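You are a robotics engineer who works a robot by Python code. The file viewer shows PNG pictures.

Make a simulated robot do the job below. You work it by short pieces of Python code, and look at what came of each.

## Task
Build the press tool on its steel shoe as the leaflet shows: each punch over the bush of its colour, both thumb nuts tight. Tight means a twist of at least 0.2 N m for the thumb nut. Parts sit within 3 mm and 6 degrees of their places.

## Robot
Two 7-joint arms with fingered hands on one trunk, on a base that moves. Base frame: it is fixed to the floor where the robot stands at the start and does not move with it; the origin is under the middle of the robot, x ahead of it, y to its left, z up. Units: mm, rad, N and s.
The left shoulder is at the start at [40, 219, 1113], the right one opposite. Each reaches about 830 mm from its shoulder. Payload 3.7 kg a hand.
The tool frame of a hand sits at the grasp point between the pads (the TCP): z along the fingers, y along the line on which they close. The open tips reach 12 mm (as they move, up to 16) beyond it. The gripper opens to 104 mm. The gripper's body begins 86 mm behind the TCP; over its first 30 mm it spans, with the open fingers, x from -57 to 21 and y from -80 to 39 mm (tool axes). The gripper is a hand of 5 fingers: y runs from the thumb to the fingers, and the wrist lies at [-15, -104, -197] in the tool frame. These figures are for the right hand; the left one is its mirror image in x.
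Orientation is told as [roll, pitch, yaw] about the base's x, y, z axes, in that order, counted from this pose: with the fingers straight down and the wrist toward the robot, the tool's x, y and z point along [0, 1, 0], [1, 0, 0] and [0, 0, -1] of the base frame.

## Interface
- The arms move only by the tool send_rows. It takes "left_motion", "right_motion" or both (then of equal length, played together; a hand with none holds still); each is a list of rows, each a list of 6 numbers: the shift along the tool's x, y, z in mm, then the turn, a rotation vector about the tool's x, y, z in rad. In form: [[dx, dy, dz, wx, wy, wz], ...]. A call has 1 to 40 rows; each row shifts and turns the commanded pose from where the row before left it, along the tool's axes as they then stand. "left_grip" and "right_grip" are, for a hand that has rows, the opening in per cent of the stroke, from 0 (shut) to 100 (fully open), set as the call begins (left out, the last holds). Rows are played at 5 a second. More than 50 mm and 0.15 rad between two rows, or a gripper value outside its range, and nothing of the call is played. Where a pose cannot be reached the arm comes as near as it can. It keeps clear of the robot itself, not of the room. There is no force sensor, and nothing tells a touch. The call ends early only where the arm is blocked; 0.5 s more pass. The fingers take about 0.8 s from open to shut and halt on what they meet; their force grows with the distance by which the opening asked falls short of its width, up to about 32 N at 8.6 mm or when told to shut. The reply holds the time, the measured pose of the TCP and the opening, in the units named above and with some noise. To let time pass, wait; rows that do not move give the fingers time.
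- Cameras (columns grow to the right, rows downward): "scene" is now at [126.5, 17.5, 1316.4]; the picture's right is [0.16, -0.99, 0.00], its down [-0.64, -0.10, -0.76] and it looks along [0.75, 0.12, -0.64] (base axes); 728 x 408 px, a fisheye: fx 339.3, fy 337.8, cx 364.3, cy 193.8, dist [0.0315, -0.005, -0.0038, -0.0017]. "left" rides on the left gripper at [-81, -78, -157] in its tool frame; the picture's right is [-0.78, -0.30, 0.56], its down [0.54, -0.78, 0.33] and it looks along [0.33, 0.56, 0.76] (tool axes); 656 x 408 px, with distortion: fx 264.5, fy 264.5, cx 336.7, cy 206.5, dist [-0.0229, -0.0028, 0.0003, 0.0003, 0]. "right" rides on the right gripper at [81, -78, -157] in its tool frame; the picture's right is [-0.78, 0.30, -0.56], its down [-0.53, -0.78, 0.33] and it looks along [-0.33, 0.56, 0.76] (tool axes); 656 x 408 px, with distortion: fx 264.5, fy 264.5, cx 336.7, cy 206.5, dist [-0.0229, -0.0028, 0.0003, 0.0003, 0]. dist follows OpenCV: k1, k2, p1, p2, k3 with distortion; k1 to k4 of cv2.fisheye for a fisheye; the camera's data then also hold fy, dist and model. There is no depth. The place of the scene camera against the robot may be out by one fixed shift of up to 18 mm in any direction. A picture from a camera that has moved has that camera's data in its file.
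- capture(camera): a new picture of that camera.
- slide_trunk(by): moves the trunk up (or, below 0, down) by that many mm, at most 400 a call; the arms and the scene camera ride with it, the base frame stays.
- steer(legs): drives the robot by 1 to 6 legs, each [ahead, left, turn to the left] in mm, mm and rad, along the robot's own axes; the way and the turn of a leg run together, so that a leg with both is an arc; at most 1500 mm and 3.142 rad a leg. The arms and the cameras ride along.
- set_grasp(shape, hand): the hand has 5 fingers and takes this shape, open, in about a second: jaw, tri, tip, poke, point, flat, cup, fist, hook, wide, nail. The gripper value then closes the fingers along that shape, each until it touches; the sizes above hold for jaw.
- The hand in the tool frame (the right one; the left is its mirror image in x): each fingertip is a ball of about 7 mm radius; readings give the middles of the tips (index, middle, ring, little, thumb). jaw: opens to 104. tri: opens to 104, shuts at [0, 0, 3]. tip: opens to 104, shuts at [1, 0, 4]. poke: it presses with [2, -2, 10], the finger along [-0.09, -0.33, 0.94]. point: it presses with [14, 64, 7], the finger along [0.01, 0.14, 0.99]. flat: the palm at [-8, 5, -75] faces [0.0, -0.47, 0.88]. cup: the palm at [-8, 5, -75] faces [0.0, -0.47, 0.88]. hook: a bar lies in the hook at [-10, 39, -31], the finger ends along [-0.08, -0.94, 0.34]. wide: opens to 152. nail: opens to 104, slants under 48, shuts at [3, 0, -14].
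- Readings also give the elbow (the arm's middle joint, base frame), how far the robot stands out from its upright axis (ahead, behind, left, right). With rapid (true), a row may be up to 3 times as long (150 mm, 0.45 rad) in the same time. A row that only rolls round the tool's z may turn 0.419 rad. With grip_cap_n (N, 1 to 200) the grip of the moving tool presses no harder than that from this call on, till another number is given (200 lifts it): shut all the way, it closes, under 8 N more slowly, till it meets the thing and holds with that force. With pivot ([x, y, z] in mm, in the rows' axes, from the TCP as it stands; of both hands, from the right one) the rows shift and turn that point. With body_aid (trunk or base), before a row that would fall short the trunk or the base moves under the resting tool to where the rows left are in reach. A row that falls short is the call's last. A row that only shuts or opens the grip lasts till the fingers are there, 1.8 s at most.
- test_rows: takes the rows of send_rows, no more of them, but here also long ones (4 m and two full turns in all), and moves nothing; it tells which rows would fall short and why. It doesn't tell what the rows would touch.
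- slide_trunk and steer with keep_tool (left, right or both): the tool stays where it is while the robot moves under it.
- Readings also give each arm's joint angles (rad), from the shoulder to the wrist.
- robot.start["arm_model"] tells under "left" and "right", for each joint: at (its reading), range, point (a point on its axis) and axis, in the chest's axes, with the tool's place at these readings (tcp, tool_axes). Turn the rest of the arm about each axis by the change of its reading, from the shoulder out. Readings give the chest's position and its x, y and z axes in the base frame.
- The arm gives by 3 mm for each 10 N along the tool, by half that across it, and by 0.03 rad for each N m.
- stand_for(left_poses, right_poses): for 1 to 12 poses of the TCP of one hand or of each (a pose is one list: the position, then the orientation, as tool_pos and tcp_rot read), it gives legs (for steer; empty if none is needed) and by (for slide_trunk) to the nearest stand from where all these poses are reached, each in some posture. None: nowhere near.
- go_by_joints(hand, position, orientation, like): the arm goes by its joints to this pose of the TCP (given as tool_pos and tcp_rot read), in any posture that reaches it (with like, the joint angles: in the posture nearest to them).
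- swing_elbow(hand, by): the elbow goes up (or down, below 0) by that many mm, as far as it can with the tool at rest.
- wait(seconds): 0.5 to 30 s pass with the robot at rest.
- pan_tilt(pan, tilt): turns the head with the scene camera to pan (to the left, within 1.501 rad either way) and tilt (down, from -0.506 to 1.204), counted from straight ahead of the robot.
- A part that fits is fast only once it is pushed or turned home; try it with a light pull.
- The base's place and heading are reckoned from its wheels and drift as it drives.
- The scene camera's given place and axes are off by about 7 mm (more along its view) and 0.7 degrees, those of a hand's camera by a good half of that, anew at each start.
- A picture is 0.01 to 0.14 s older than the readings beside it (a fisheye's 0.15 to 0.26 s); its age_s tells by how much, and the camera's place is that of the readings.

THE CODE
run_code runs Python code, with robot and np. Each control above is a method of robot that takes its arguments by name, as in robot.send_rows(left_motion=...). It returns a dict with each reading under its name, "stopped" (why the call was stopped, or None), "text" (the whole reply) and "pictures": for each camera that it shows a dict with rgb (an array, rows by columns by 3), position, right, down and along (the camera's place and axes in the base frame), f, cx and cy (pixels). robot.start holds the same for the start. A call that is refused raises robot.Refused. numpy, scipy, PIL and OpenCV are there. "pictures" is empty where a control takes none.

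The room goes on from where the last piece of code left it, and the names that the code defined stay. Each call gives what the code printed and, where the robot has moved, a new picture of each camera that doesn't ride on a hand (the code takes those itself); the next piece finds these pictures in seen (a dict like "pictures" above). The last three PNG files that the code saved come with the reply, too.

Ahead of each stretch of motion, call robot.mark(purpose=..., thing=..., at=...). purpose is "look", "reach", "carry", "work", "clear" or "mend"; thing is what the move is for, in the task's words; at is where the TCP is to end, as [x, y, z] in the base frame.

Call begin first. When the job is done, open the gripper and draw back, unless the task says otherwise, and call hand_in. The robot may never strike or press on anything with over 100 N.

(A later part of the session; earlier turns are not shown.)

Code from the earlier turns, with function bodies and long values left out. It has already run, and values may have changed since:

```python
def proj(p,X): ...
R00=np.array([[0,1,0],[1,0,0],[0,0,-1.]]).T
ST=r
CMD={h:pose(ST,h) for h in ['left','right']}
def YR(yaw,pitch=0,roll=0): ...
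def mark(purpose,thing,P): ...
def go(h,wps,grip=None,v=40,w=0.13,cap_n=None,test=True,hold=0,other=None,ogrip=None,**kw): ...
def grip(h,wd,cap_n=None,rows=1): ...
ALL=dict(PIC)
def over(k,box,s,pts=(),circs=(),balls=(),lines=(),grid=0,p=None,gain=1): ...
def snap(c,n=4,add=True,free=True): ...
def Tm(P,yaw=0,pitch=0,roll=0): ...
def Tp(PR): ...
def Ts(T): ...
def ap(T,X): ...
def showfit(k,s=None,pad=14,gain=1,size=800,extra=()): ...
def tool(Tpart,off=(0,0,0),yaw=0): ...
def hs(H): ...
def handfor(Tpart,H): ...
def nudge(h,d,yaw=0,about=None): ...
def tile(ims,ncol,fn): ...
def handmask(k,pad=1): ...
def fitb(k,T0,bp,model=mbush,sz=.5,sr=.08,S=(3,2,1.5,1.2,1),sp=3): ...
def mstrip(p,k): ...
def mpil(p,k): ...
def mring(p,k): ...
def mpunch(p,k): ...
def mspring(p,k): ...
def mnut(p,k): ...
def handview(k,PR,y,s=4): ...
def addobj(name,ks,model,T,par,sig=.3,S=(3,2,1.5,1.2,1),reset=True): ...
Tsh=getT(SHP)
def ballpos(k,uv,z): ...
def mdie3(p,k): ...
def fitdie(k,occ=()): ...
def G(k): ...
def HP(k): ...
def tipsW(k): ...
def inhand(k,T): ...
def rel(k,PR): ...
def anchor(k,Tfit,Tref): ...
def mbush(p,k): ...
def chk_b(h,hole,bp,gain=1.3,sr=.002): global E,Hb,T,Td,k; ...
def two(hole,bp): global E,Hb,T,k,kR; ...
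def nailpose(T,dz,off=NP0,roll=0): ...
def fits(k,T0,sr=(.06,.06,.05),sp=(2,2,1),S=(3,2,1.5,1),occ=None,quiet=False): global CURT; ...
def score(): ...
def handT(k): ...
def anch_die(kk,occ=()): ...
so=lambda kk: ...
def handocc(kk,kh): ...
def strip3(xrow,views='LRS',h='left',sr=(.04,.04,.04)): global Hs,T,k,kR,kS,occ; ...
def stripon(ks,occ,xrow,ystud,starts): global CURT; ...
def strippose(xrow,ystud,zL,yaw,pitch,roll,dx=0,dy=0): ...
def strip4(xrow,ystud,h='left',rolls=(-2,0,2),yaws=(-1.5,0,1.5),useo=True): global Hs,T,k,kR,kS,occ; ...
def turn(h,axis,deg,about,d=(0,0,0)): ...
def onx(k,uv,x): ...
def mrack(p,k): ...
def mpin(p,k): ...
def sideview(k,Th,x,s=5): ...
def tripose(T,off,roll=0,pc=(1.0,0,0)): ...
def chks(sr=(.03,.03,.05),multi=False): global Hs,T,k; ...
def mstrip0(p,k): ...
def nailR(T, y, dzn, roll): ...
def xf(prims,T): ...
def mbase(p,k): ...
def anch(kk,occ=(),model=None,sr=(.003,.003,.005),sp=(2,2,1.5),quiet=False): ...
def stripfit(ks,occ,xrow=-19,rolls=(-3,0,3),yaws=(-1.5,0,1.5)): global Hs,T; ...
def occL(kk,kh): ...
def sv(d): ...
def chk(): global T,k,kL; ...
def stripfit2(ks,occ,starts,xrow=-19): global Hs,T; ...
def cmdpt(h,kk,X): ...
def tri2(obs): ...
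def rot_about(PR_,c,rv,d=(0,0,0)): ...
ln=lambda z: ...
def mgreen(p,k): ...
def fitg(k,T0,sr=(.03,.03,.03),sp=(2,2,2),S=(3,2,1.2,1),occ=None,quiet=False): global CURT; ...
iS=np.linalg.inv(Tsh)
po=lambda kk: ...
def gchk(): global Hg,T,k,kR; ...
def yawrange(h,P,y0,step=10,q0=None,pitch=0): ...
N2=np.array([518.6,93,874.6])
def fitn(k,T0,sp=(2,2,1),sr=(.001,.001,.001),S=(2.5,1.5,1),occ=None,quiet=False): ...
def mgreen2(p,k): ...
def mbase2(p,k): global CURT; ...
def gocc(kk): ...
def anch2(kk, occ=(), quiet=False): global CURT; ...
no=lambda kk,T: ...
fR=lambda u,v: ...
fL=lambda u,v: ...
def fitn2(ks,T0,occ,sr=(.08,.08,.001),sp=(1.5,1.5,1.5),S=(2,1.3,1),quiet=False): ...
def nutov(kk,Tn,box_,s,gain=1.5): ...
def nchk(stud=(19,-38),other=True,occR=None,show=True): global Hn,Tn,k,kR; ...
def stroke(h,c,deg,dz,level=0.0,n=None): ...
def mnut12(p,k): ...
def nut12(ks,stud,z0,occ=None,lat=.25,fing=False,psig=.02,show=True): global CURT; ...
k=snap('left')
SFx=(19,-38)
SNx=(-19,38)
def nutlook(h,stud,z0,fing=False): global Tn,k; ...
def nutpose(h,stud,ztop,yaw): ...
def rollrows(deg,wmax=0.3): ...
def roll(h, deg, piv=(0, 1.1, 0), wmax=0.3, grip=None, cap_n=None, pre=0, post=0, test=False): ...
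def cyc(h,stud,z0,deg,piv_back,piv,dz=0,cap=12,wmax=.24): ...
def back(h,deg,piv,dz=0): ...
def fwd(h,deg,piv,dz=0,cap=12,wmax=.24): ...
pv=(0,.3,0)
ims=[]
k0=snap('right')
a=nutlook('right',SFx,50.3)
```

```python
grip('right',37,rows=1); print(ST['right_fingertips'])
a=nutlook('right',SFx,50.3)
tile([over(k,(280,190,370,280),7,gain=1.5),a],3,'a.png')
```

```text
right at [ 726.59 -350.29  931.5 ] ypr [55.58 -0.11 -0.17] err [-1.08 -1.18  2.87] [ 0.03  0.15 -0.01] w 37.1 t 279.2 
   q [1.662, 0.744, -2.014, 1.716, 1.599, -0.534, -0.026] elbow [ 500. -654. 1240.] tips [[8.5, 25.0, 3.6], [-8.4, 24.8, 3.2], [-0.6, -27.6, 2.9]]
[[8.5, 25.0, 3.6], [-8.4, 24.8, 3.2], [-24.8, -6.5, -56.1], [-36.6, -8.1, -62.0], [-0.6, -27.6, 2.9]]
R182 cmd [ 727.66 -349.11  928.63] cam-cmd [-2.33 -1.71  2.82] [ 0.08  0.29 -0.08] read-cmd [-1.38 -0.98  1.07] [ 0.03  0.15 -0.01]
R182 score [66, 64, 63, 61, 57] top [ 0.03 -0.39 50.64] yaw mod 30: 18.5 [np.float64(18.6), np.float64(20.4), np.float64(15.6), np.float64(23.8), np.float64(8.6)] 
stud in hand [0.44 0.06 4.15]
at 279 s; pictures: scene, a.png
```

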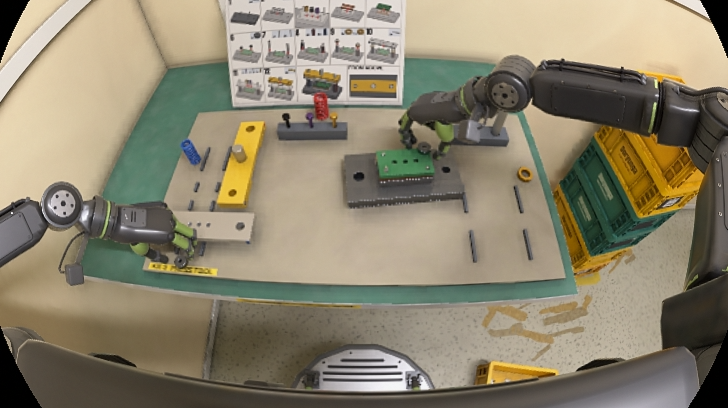

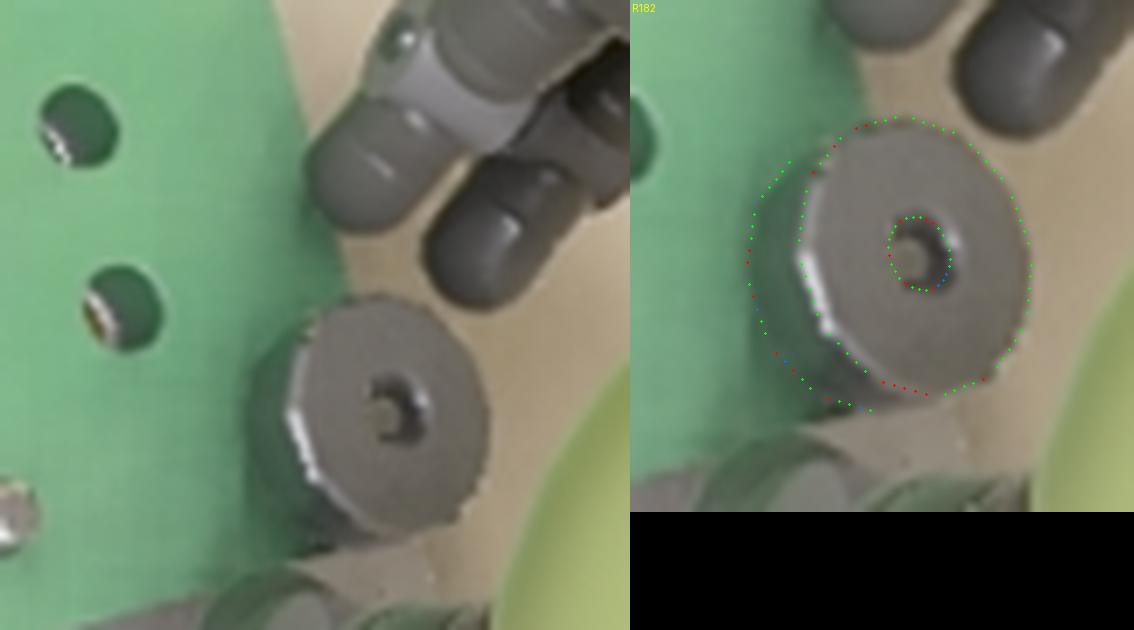

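```python
Rh=CMD['right'][1]@R00.T
go('right',[nudge('right',Rh@np.array([0,-1.0,1.0]))],test=False)
grip('right',0,cap_n=22,rows=2); print(ST['right_fingertips'])
a1=nutlook('right',SFx,50.4); k0=k
roll('right',15,piv=pv,wmax=.1,post=1); print(ST['right_fingertips'])
a2=nutlook('right',SFx,50.4)
tile([over(k0,(280,190,370,280),7,gain=1.5),over(k,(280,190,370,280),7,gain=1.5),a2],3,'a.png')
```

```text
right at [ 727.23 -351.09  933.6 ] ypr [55.58 -0.11 -0.17] err [-1.25 -1.41  3.96] [ 0.03  0.15 -0.01] w 36.5 t 279.5 
   q [1.662, 0.745, -2.012, 1.712, 1.607, -0.538, -0.035] elbow [ 504. -655. 1240.] tips [[8.5, 25.0, 3.6], [-8.4, 24.8, 3.2], [-0.6, -27.6, 2.9]]
right at [ 727.22 -350.87  933.6 ] ypr [55.69 -0.11 -0.17] err [-1.27 -1.19  3.96] [0.03 0.15 0.1 ] w 14.1 t 281.2 
   q [1.662, 0.745, -2.011, 1.71, 1.609, -0.538, -0.038] elbow [ 504. -655. 1240.] tips [[9.1, 14.1, 3.0], [-8.4, 12.9, 4.0], [0.6, -17.9, 3.0]]
[[9.1, 14.1, 3.0], [-8.4, 12.9, 4.0], [-24.4, -7.3, -63.4], [-36.3, -7.8, -67.7], [0.6, -17.9, 3.0]]
R183 cmd [ 728.48 -349.68  929.64] cam-cmd [-1.4  -1.19  2.46] [ 0.18  0.28 -0.1 ] read-cmd [-1.57 -0.99  2.16] [0.03 0.15 0.1 ]
R183 score [55, 52, 51, 51, 46] top [ 0.08 -0.51 50.4 ] yaw mod 30: 20.4 [np.float64(20.9), np.float64(16.6), np.float64(19.2), np.float64(24.6), np.float64(7.5)] 
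stud in hand [0.77 1.49 2.87]
right at [ 727.   -349.27  932.5 ] ypr [41.03 -0.4  -0.11] err [-1.43  0.35  2.86] [ 0.2  -0.02  0.44] w 13.1 t 282.5 
   q [1.677, 0.745, -2.033, 1.812, 1.178, -0.579, 0.588] elbow [ 503. -657. 1245.] tips [[9.9, 13.0, 3.9], [-8.5, 15.6, 3.7], [-4.1, -17.0, 3.5]]
[[9.9, 13.0, 3.9], [-8.5, 15.6, 3.7], [-25.7, -4.5, -66.2], [-36.8, -4.8, -69.9], [-4.1, -17.0, 3.5]]
R184 cmd [ 728.42 -349.63  929.64] cam-cmd [-3.36  0.14  0.9 ] [ 0.29 -0.04  0.36] read-cmd [-1.73  0.55  1.06] [ 0.2  -0.02  0.44]
R184 score [52, 52, 52, 49, 45] top [ 0.   -0.25 50.85] yaw mod 30: 18.5 [np.float64(18.8), np.float64(17.9), np.float64(16.9), np.float64(24.4), np.float64(8.2)] 
stud in hand [0.65 0.17 3.28]
at 283 s; pictures: scene, a.png
```

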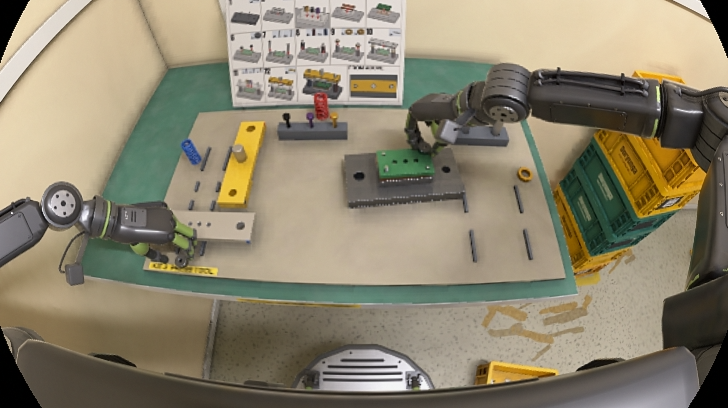

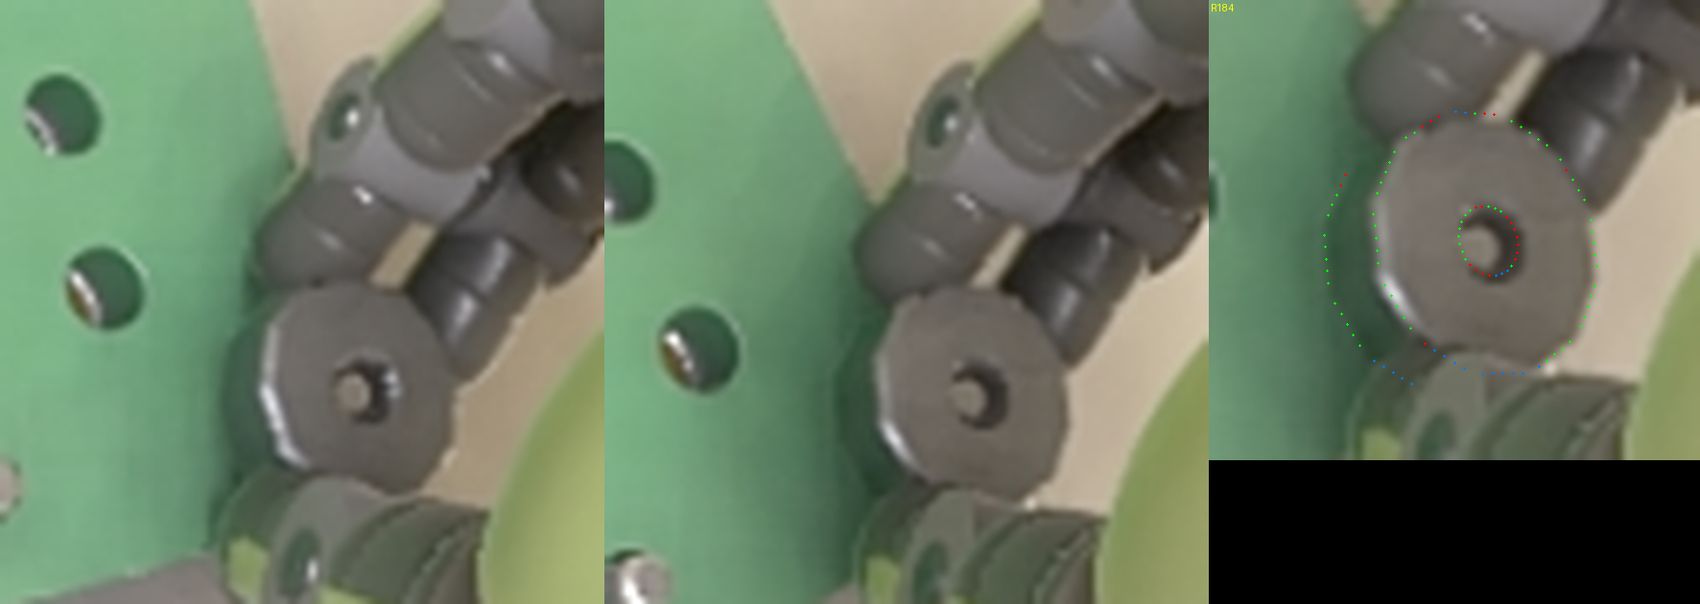

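```python
k0=k
roll('right',8,piv=(0,-17,0),wmax=.06,post=1); print(ST['right_fingertips'])
a2=nutlook('right',SFx,50.4)
tile([over(k0,(280,190,370,280),7,gain=1.5),over(k,(280,190,370,280),7,gain=1.5),a2],3,'a.png')
```

```text
right at [ 728.97 -353.2   932.3 ] ypr [32.95 -0.29 -0.46] err [-0.87 -1.67  2.65] [-0.2  -0.13  0.36] w 13.8 t 283.8 
   q [1.648, 0.742, -2.005, 1.843, 1.007, -0.672, 0.841] elbow [ 505. -656. 1240.] tips [[8.2, 14.9, 4.1], [-9.7, 9.6, 3.6], [-0.7, -16.9, 2.7]]
[[8.2, 14.9, 4.1], [-9.7, 9.6, 3.6], [-25.7, -4.5, -66.2], [-36.8, -4.8, -69.9], [-0.7, -16.9, 2.7]]
R185 cmd [ 729.84 -351.53  929.65] cam-cmd [-3.17 -2.04  1.93] [-0.07 -0.08  0.26] read-cmd [-1.17 -1.47  0.85] [-0.2  -0.13  0.36]
R185 score [48, 45, 45, 45, 44] top [ 0.01 -0.39 50.47] yaw mod 30: 21.9 [np.float64(22.8), np.float64(13.6), np.float64(19.0), np.float64(17.3), np.float64(20.2)] 
stud in hand [0.65 4.39 2.95]
at 284 s; pictures: scene, a.png
```

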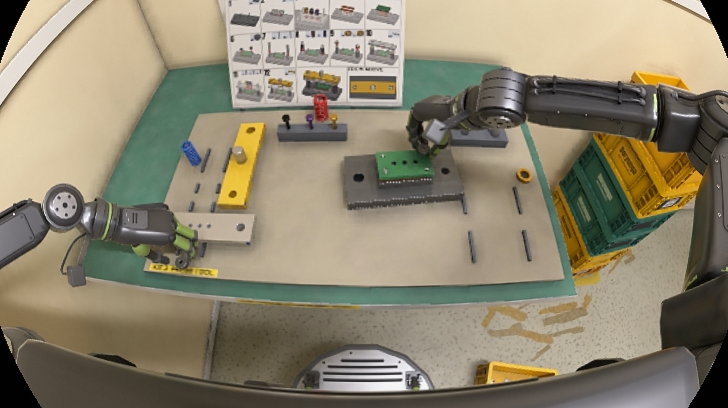

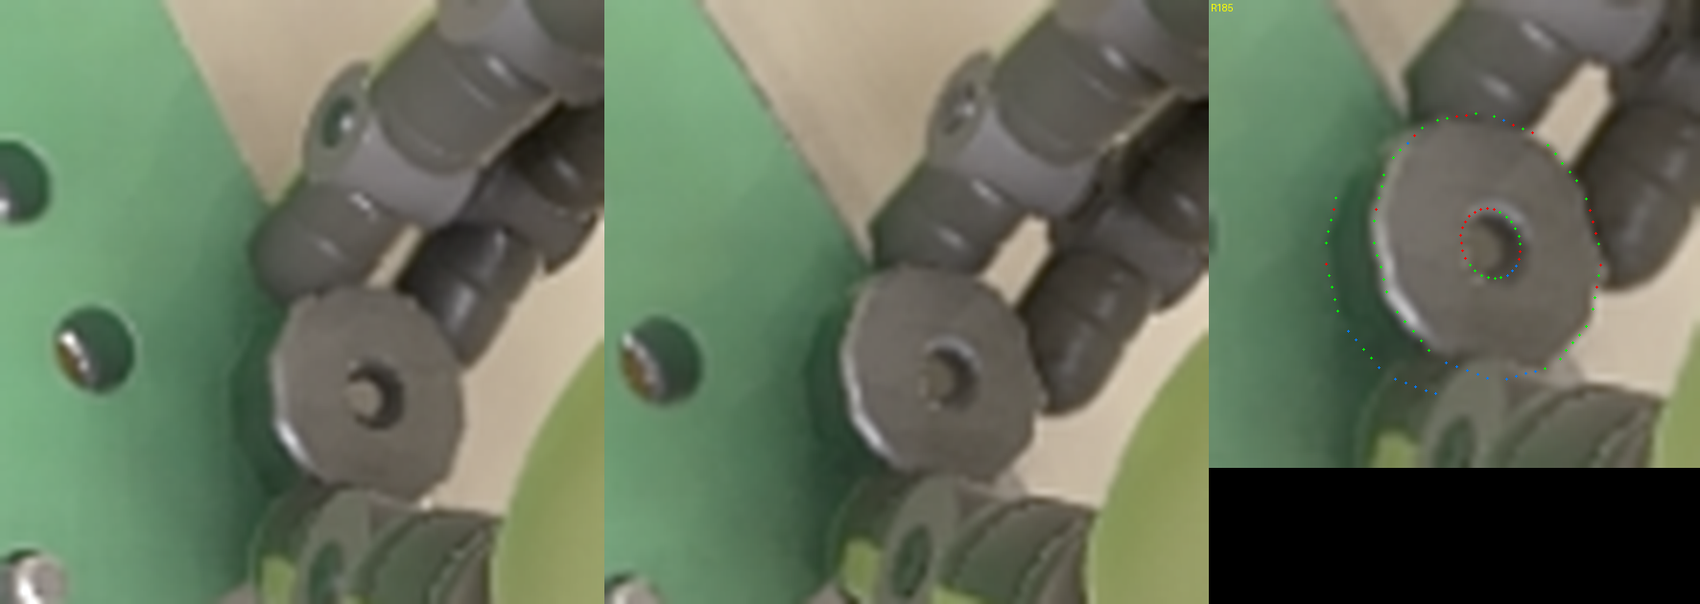

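```python
Rh=CMD['right'][1]@R00.T
go('right',[nudge('right',Rh@np.array([0,2.2,0.0]))],grip=33,test=False,hold=2)
a0=nutlook('right',SFx,50.4)
grip('right',0,cap_n=200,rows=1); print(ST['right_fingertips'])
a1=nutlook('right',SFx,50.4); k0=k
roll('right',13,piv=(0,-3,0),wmax=.12); print(ST['right_fingertips'])
a2=nutlook('right',SFx,50.4)
tile([a0,over(k0,(280,190,370,280),6,gain=1.5),over(k,(280,190,370,280),6,gain=1.5)],3,'a.png')
```

```text
right at [ 728.44 -350.5   933.4 ] ypr [32.66 -0.17 -0.34] err [-0.21 -0.83  3.76] [-0.17  0.02  0.07] w 35.0 t 284.9 
   q [1.646, 0.738, -2.0, 1.848, 0.998, -0.681, 0.859] elbow [ 505. -653. 1244.] tips [[9.2, 24.2, 3.9], [-9.0, 25.4, 2.3], [-0.4, -25.4, 2.9]]
R186 cmd [ 728.65 -349.68  929.64] cam-cmd [-2.55 -0.96  2.47] [-0.11  0.12  0.12] read-cmd [-0.51 -0.63  1.96] [-0.17  0.02  0.07]
R186 score [60, 60, 59, 54, 52] top [-0.16 -0.31 50.86] yaw mod 30: 16.8 [np.float64(16.3), np.float64(18.6), np.float64(17.3), np.float64(10.6), np.float64(26.0)] 
stud in hand [0.   1.04 2.62]
right at [ 727.33 -351.13  933.9 ] ypr [32.43 -0.11 -0.29] err [-1.33 -1.45  4.26] [-0.15  0.1  -0.16] w 15.8 t 286.4 
   q [1.646, 0.74, -2.0, 1.848, 0.997, -0.682, 0.86] elbow [ 506. -657. 1242.] tips [[9.9, 13.5, 4.2], [-9.0, 13.7, 3.0], [1.2, -16.0, 3.3]]
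[[9.9, 13.5, 4.2], [-9.0, 13.7, 3.0], [-25.3, -6.7, -59.9], [-35.6, -7.3, -65.7], [1.2, -16.0, 3.3]]
R187 cmd [ 728.65 -349.68  929.64] cam-cmd [-1.66 -1.95  3.63] [-0.02 -0.09 -0.04] read-cmd [-1.63 -1.25  2.46] [-0.15  0.1  -0.16]
R187 score [48, 48, 46, 46, 45] top [-0.13 -0.65 50.56] yaw mod 30: 13.5 [np.float64(13.4), np.float64(16.5), np.float64(19.2), np.float64(10.6), np.float64(29.2)] 
stud in hand [0.7  2.09 2.75]
right at [ 727.94 -350.95  934.  ] ypr [20.06 -0.17 -0.23] err [-1.01 -0.66  4.36] [-0.13  0.12  0.47] w 13.5 t 287.5 
   q [1.597, 0.721, -1.939, 1.89, 0.846, -0.866, 1.159] elbow [ 507. -647. 1234.] tips [[5.3, 14.2, 4.1], [-6.5, 16.2, 3.0], [-1.7, -17.1, 2.9]]
[[5.3, 14.2, 4.1], [-6.5, 16.2, 3.0], [-25.0, -4.7, -65.2], [-36.9, -4.8, -70.6], [-1.7, -17.1, 2.9]]
R188 cmd [ 728.95 -350.29  929.64] cam-cmd [-2.47  1.71  2.07] [0.09 0.15 0.5 ] read-cmd [-1.31 -0.46  2.56] [-0.13  0.12  0.47]
R188 score [40, 40, 39, 37, 34] top [-0.21 -0.37 50.61] yaw mod 30: 18.8 [np.float64(18.8), np.float64(20.3), np.float64(16.5), np.float64(25.1), np.float64(11.3)] 
stud in hand [0.84 0.42 2.58]
at 287 s; pictures: scene, a.png
```

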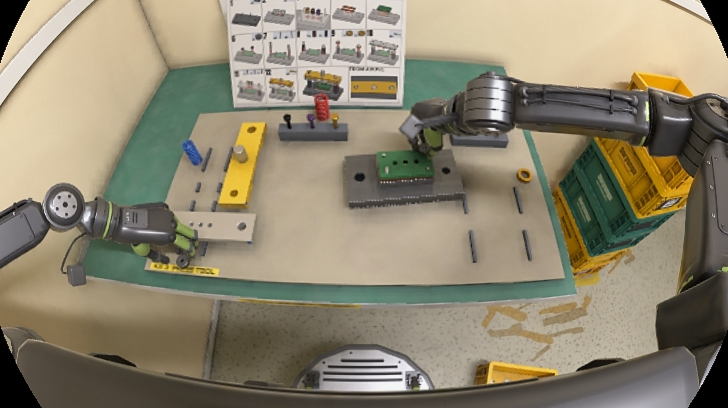

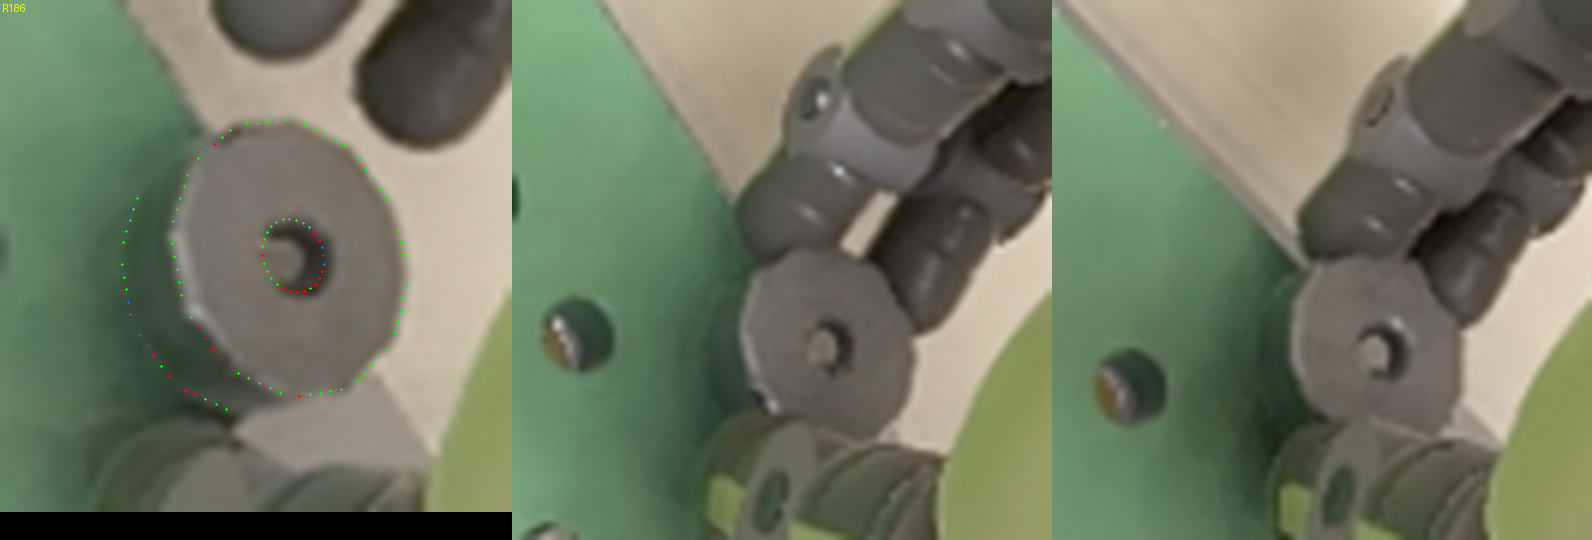

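```python
roll('right',12,piv=(0,-3,0),wmax=.12); print(ST['right_fingertips'])
a1=nutlook('right',SFx,50.4); k0=k; h0=iS@handT(k)
grip('right',37,rows=1); print(ST['right_fingertips'])
a2=nutlook('right',SFx,50.4); h1=iS@handT(k)
print('spring back',hs(np.linalg.inv(HP(k0))@HP(k)@Tp(((0,0,0),R00.T))))
tile([over(k0,(280,190,370,280),6,gain=1.5),over(k,(280,190,370,280),6,gain=1.5),a2],3,'a.png')
```

```text
right at [ 727.95 -353.86  933.6 ] ypr [ 7.79 -0.29 -0.17] err [-1.15 -2.96  3.96] [-0.1   0.05  0.2 ] w 13.2 t 288.4 
   q [1.59, 0.679, -1.922, 1.909, 0.785, -1.037, 1.403] elbow [ 517. -640. 1227.] tips [[8.2, 14.1, 3.7], [-9.9, 12.0, 1.6], [-2.7, -16.5, 1.3]]
[[8.2, 14.1, 3.7], [-9.9, 12.0, 1.6], [-24.6, -4.7, -65.7], [-36.9, -4.8, -70.6], [-2.7, -16.5, 1.3]]
R189 cmd [ 729.1  -350.9   929.64] cam-cmd [-1.95 -0.94  2.6 ] [0.   0.22 0.25] read-cmd [-1.45 -2.76  2.16] [-0.1   0.05  0.2 ]
R189 score [50, 49, 48, 44, 41] top [-0.05 -0.06 50.88] yaw mod 30: 20.9 [np.float64(21.1), np.float64(17.2), np.float64(19.1), np.float64(25.3), np.float64(7.9)] 
stud in hand [0.14 3.29 2.87]
right at [ 729.17 -353.49  933.1 ] ypr [ 7.68 -0.11 -0.11] err [ 0.08 -2.6   3.46] [-0.07  0.23  0.09] w 36.5 t 289.9 
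   q [1.59, 0.677, -1.922, 1.909, 0.785, -1.038, 1.407] elbow [ 515. -640. 1227.] tips [[8.9, 25.0, 4.2], [-9.4, 25.0, 3.8], [0.4, -26.8, 2.4]]
[[8.9, 25.0, 4.2], [-9.4, 25.0, 3.8], [-25.8, -7.4, -57.3], [-37.8, -7.0, -63.1], [0.4, -26.8, 2.4]]
R190 cmd [ 729.1  -350.9   929.64] cam-cmd [-1.11 -1.43  2.8 ] [0.01 0.21 0.  ] read-cmd [-0.22 -2.4   1.66] [-0.07  0.23  0.09]
R190 score [57, 57, 57, 55, 55] top [ 0.06 -0.07 51.27] yaw mod 30: 17.0 [np.float64(16.7), np.float64(17.6), np.float64(18.7), np.float64(26.4), np.float64(11.2)] 
stud in hand [-1.08  2.96  3.01]
spring back [1.21 0.32 0.26] ypr [-0.23  0.02 -0.1 ]
at 290 s; pictures: scene, a.png
```

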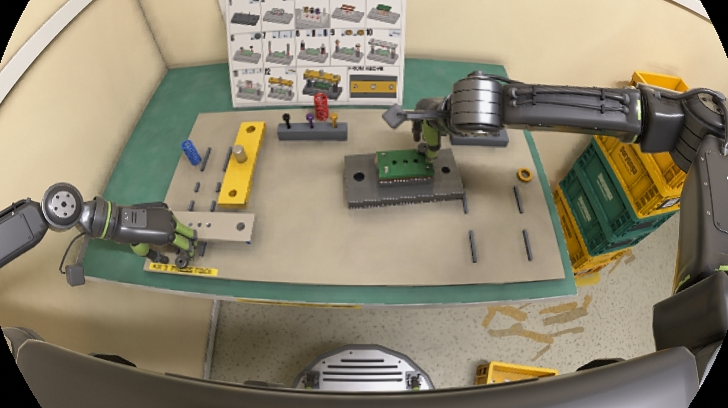

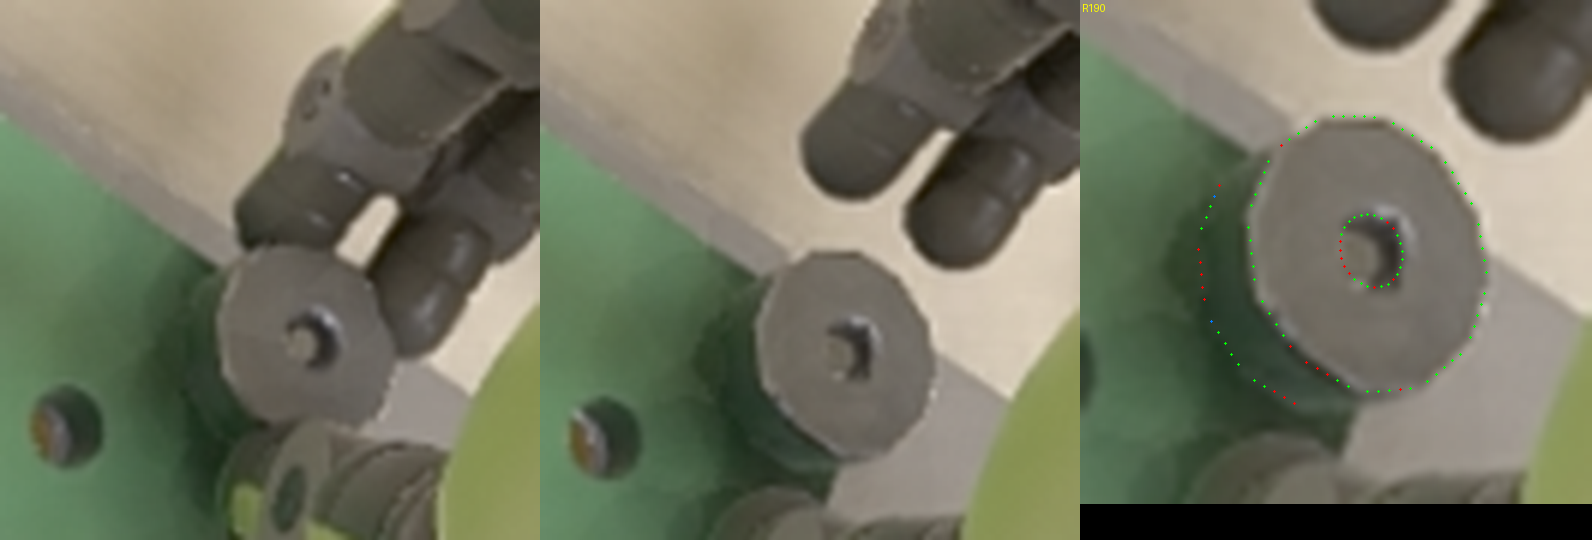

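```python
P_,R_=CMD['right']; RP2=np.array([660,-520,1010.])
mark('clear','thumb nut',RP2)
go('right',[(P_+[0,0,35],R_),(P_+[-20,-50,70],YR(10)),(RP2,YR(15))],v=30)
kR=snap('right'); k=snap('left')
Tn=fitn(k,Tm(N2,-70),sp=(2,2,.5),S=(3,2,1.2,1)); print('in hand',hs(inhand(k,Tn)))
tile([showfit(k,size=600,gain=1.5,pad=45),over(kR,(0,0,300,260),3,gain=1.2)],2,'a.png')
```

```text
right at [ 659.69 -519.88 1014.1 ] ypr [14.78  0.34  0.  ] err [-0.31  0.12  4.1 ] [-0.09  0.33 -0.22] w 36.5 t 292.8 
   q [1.798, 1.339, -1.887, 2.162, 1.157, -0.941, 0.709] elbow [ 349. -759. 1246.] tips [[8.9, 25.0, 4.2], [-9.4, 25.0, 3.8], [0.4, -26.8, 2.4]]
R191 cmd [ 660. -520. 1010.] cam-cmd [-2.18  0.11  1.83] [-0.16  0.38 -0.33] read-cmd [-0.61  0.32  2.3 ] [-0.09  0.33 -0.22]
L192 cmd [520.66  94.52 889.6 ] cam-cmd [ 0.06 -3.21  2.9 ] [0.22 0.18 0.02] read-cmd [ 1.18 -1.83  2.7 ] [ 0.28  0.22 -0.19]
fit ['L192'] [516.81  94.24 874.41] ypr [-70.   0.   0.] {'r': 12.47, 'ri': 3.49, 'h': 9.04} sd [0.24 0.14 0.45] [0.06 0.06 0.06] n [67] rms 0.20
in hand [ -2.39  -3.58 -16.74] ypr [ 0.05 -0.17  0.06]
at 293 s; pictures: scene, a.png
```

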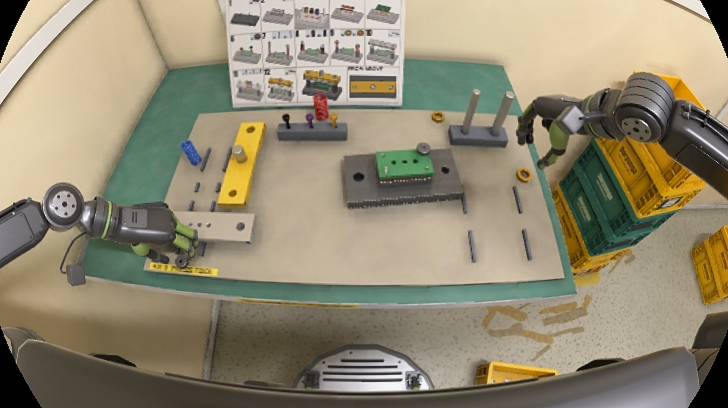

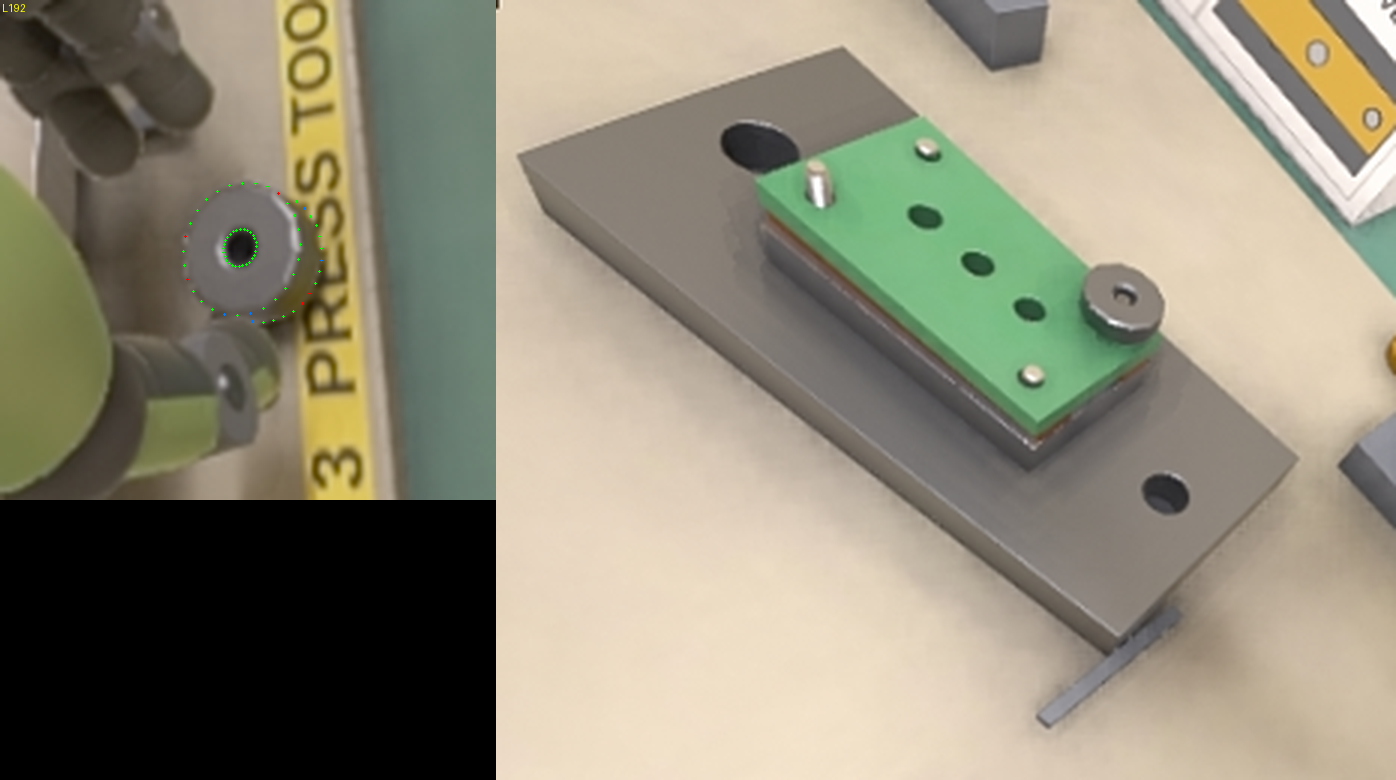

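```python
tg=tool(Tm(Tn[:3,3],-70),(-1.2,0.7,-0.8)); Tt=Tp(tg)
kS=snap('scene',6,add=False)
tips=[ap(Tt,t) for t in ALL[k]['tips'][[0,1,4]]]
cs=[(np.r_[t[:2],867.],7,(255,0,255)) for t in tips]
print(np.round(tips,1))
first=[kk for kk in ALL if kk.startswith('S') and ALL[kk].get('stand')==1]; print(first[:12])
tile([over(k,(300,170,400,300),7,gain=1.6,circs=cs),over('S142',(150,225,230,285),11,gain=1.2,circs=cs)],2,'a.png')
```

```text
picture S193
[[516.8  68.4 869.1]
 [533.3  75.1 869.9]
 [508.1 120.2 869.9]]
['S2', 'S4', 'S8', 'S18', 'S49', 'S57', 'S60', 'S63', 'S66', 'S69', 'S72', 'S75']
at 293 s; pictures: a.png
```

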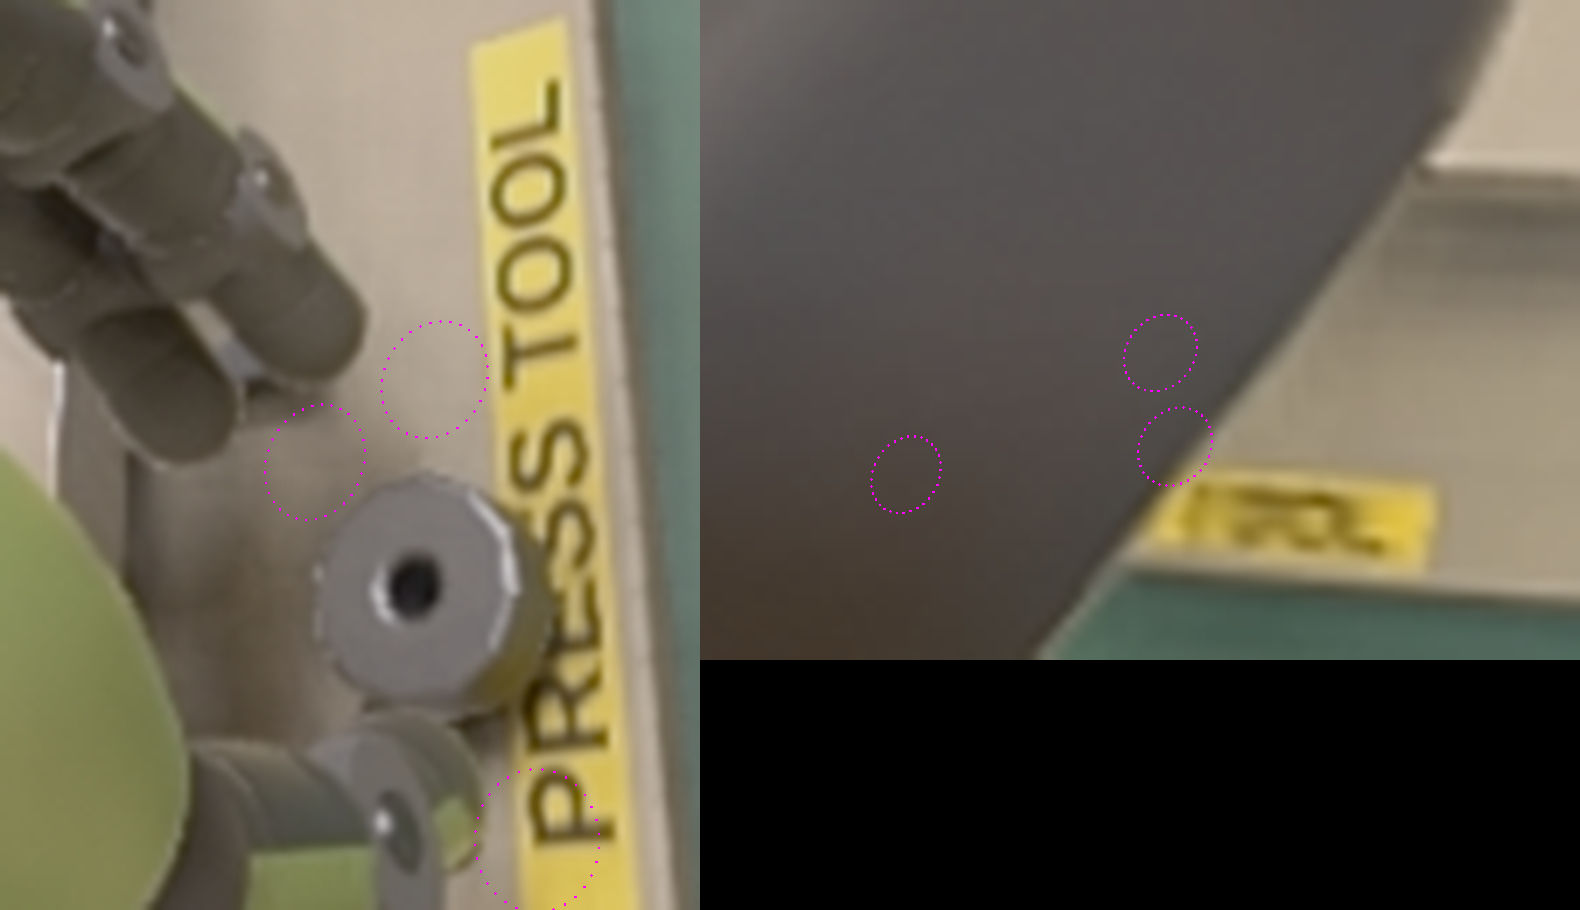

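```python
mark('reach','thumb nut',tg[0])
cm=rel(k,tg)
go('left',[(cm[0]+[0,0,8],cm[1]),cm],v=4,hold=1)
k=snap('left')
Tn=fitn(k,Tm(Tn[:3,3],-70),sp=(2,2,.5)); print('in hand',hs(inhand(k,Tn)))
showfit(k,size=600,gain=1.5,pad=35).save('a.png')
```

```text
left at [515.12  96.13 873.8 ] ypr [-70.13  -0.23  -0.29] err [-1.6  -0.78  1.74] [-0.17  0.3  -0.18] w 35.1 t 295.0 
   q [0.993, 1.607, -1.585, 2.033, 2.023, -0.654, -1.223] elbow [ 266.  299. 1225.] tips [[-9.6, 25.5, 4.5], [8.3, 24.8, 3.7], [0.0, -26.2, 3.7]]
L194 cmd [516.72  96.91 872.06] cam-cmd [-0.78 -1.69  3.12] [-0.26  0.31 -0.07] read-cmd [-1.6  -1.08  2.14] [-0.17  0.3  -0.18]
fit ['L194'] [517.73  94.58 874.38] ypr [-70.   0.  -0.] {'r': 12.47, 'ri': 3.49, 'h': 9.04} sd [0.28 0.16 0.43] [0.06 0.06 0.06] n [68] rms 0.24
in hand [2.06 1.04 0.89] ypr [0.02 0.23 0.14]
at 295 s; pictures: scene, a.png
```

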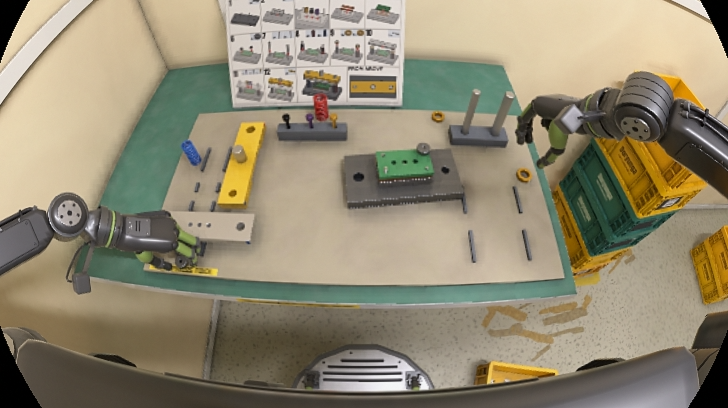

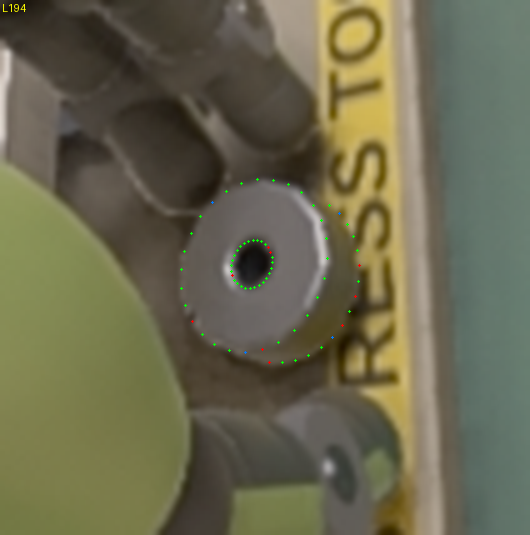

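```python
grip('left',0,cap_n=10,rows=2); print(ST['left_fingertips'])
Hn=np.linalg.inv(Tp(((0,0,0),R00)))@Tm((0.9,0.2,0.3))
Tg=Tm(ap(Tsh,(-19,38,67.5)),20)
Pg,Rg=handfor(Tg,Hn); Pg=Pg+[1.0,-0.8,-1.0]
P_,R_=CMD['left']
mark('carry','thumb nut',ap(Tsh,(-19,38,55)))
go('left',[(P_+[0,0,30],R_),(P_+[35,-70,80],YR(-55)),(Pg+[-30,65,16],YR(3)),(Pg,Rg)],v=32,w=.13,hold=1)
print(ST['left_fingertips'])
k=snap('left'); kR=snap('right')
Tn=fitn(k,HP(k)@Hn,sp=(1.5,1.5,.7),sr=(.05,.05,.001)); Hn=inhand(k,Tn); print('in hand',hs(Hn))
tile([showfit(k,size=800,gain=1.3,pad=70),over(kR,(0,0,260,230),3,gain=1.2,grid=0)],2,'a.png')
```

```text
left at [515.16  96.23 873.6 ] ypr [-70.13  -0.23  -0.29] err [-1.56 -0.68  1.54] [-0.17  0.3  -0.18] w 17.0 t 296.7 
   q [0.993, 1.607, -1.585, 2.032, 2.023, -0.654, -1.222] elbow [ 266.  299. 1225.] tips [[-9.0, 13.7, 4.3], [8.6, 16.5, 3.6], [-1.0, -16.4, 3.3]]
[[-9.0, 13.7, 4.3], [8.6, 16.5, 3.6], [24.9, -7.3, -62.1], [36.6, -8.0, -67.8], [-1.0, -16.4, 3.3]]
left at [ 681.76 -279.44  951.1 ] ypr [20.    0.06 -0.  ] err [-0.55 -0.15  1.45] [-0.02  0.05 -0.  ] w 18.1 t 300.9 
   q [1.253, 0.091, -1.487, 1.695, 0.634, -1.854, 1.808] elbow [ 562.  -10. 1130.] tips [[-9.0, 13.7, 4.3], [8.6, 16.5, 3.6], [-1.3, -18.4, 3.0]]
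[[-9.0, 13.7, 4.3], [8.6, 16.5, 3.6], [25.1, -4.3, -66.6], [36.8, -5.2, -71.4], [-1.3, -18.4, 3.0]]
L195 cmd [ 682.32 -279.29  949.65] cam-cmd [ 0.41 -1.68  1.47] [-0.1   0.    0.06] read-cmd [-0.55 -0.45  1.85] [-0.02  0.05 -0.  ]
R196 cmd [ 660. -520. 1010.] cam-cmd [-1.67 -0.09  1.61] [-0.05  0.32 -0.29] read-cmd [-0.89 -0.1   0.3 ] [ 0.02  0.36 -0.22]
fit ['L195'] [ 680.9  -280.25  950.07] ypr [20.02  2.68  0.29] {'r': 12.47, 'ri': 3.48, 'h': 9.04} sd [0.22 0.39 0.62] [1.   1.81 0.06] n [48] rms 0.23
in hand [-1.41  0.08 -0.5 ] ypr [0.01 2.65 0.32]
at 301 s; pictures: scene, a.png
```

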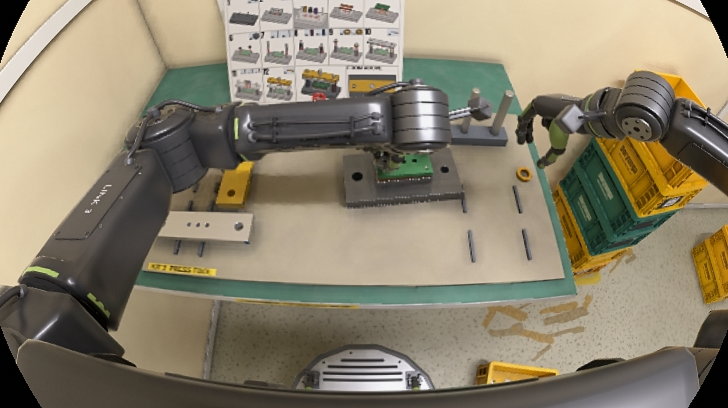

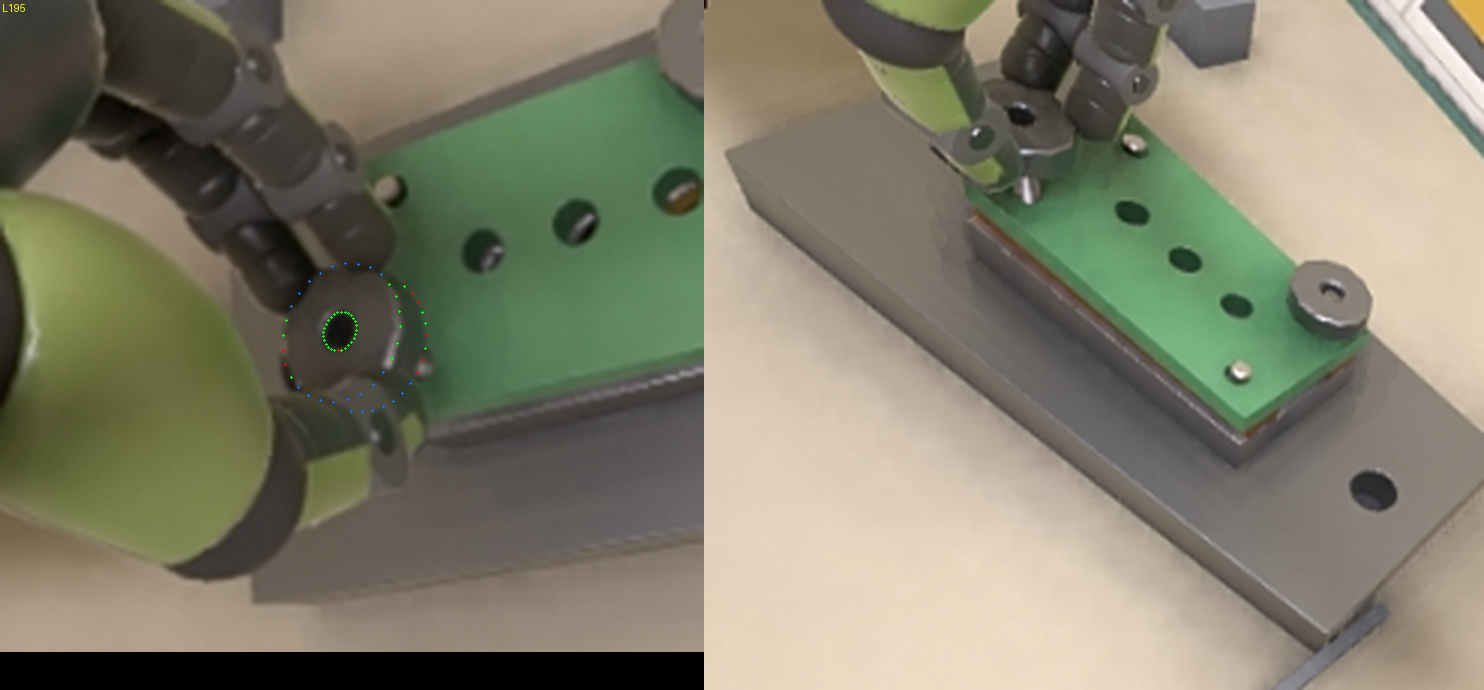

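```python
ONR=[(35,0),(158,0),(150,35),(135,50),(122,62),(100,66),(76,52)]
ONR2=[(35,0),(100,0),(90,15),(95,35),(104,47),(105,66),(90,66),(76,52)]
FN=Tsh@Tm((19,-38,50.5))
def nchk(stud,z_hub=-15):
    global k,kR,Tn,Hn
    k=snap('left'); Tn=HP(k)@Hn
    anch2(k,[no(k,Tn),no(k,FN)],quiet=True); Tn=HP(k)@Hn
    kR=snap('right'); anch2(kR,[ONR,no(kR,Tn),no(kR,FN)],quiet=True)
    Tn=fitn2([k,kR],Tn,{kR:[ONR2]},sr=(.05,.05,.001),sp=(1.2,1.2,1.2))
    Tr=iS@Tn; print(Ts(Tr),'top',Tr[:3,3]-[*stud,0],'bottom',ap(Tr,(0,0,z_hub))-[*stud,0],'in hand',hs(inhand(k,Tn)))
    Hn=inhand(k,Tn)
    tile([showfit(kk,size=700,gain=1.6,pad=18,extra=[(ap(Tsh,(*stud,48)),2),(ap(Tsh,(*stud,36)),3)]) for kk in (k,kR)],3,'a.png')
nchk(SNx)
```

```text
L197 cmd [ 682.32 -279.29  949.65] cam-cmd [ 0.41 -1.68  1.47] [-0.1   0.    0.06] read-cmd [-0.55 -0.45  1.85] [-0.02  0.05 -0.  ]
R198 cmd [ 660. -520. 1010.] cam-cmd [-1.67 -0.09  1.61] [-0.05  0.32 -0.29] read-cmd [-0.89 -0.1   0.3 ] [ 0.02  0.36 -0.22]
fit ['L197', 'R198'] [ 683.6  -278.41  947.87] ypr [20.18  3.51  1.78] {'r': 12.47, 'ri': 3.48, 'h': 9.04} sd [0.19 0.29 0.4 ] [0.68 1.17 0.06] n [53, 51] rms 0.26
[-17.54  37.44  64.42] ypr [14.45  3.51  1.78] top [ 1.46 -0.56 64.42] bottom [ 0.46 -0.34 49.46] in hand [-0.08  1.5  -3.49] ypr [0.07 3.39 1.58]
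at 301 s; pictures: a.png
```

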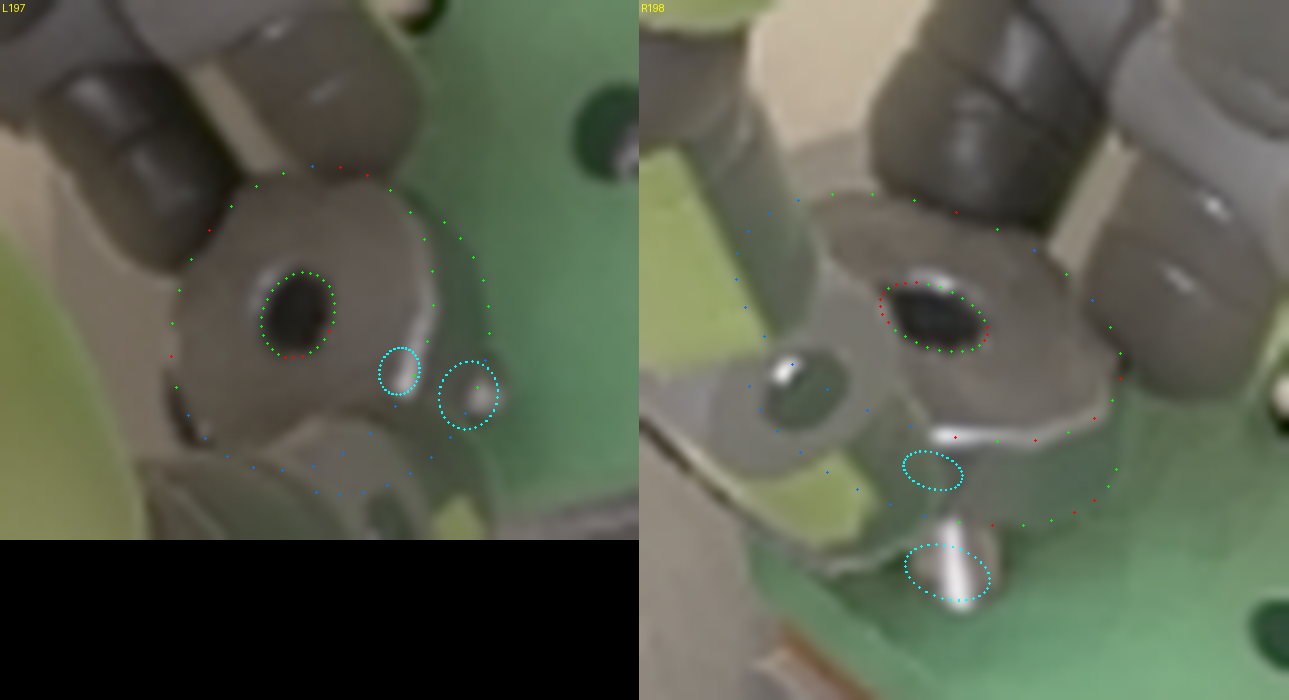

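```python
anch2('R191',[no('R191',FN)])
def sb(kk,X,r=14):
    u=proj(G(kk),X)[0]; return (u[0]-r,u[1]-r,u[0]+r,u[1]+r)
Xs=ap(Tsh,(-19,38,48)); cc=[(Xs,2),(ap(Tsh,(-19,38,36)),3)]
kS=snap('scene',8,add=False); anch2(kS,[[(370,90),(452,90),(452,153),(408,168),(372,168)],no(kS,FN)])
ims=[over(kk,sb(kk,ap(Tsh,(-19,38,43))),14,circs=cc,gain=1.2) for kk in ('R191','L155','R159','L145')]
for kk in ('L143','L139','L197'):
    pass
ims+=[over(kk,(320,205,390,275),6,gain=1.6,grid=10) for kk in ('L139','L143','L197')]
b=tuple(int(v) for v in sb(kS,Tn[:3,3],20)); ims.append(nutov(kS,Tn,b,10))
tile(ims,4,'a.png')
```

```text
fit ['R191'] [ 704.35 -313.63  883.74] ypr [ 5.59 -0.2  -0.1 ] {} sd [0.12 0.13 0.21] [0.06 0.08 0.05] n [307] rms 0.16
picture S199
fit ['S199'] [ 705.14 -312.86  882.4 ] ypr [ 5.59 -0.09  0.04] {} sd [0.5  0.15 0.67] [0.14 0.15 0.13] n [170] rms 0.25
at 301 s; pictures: a.png
```

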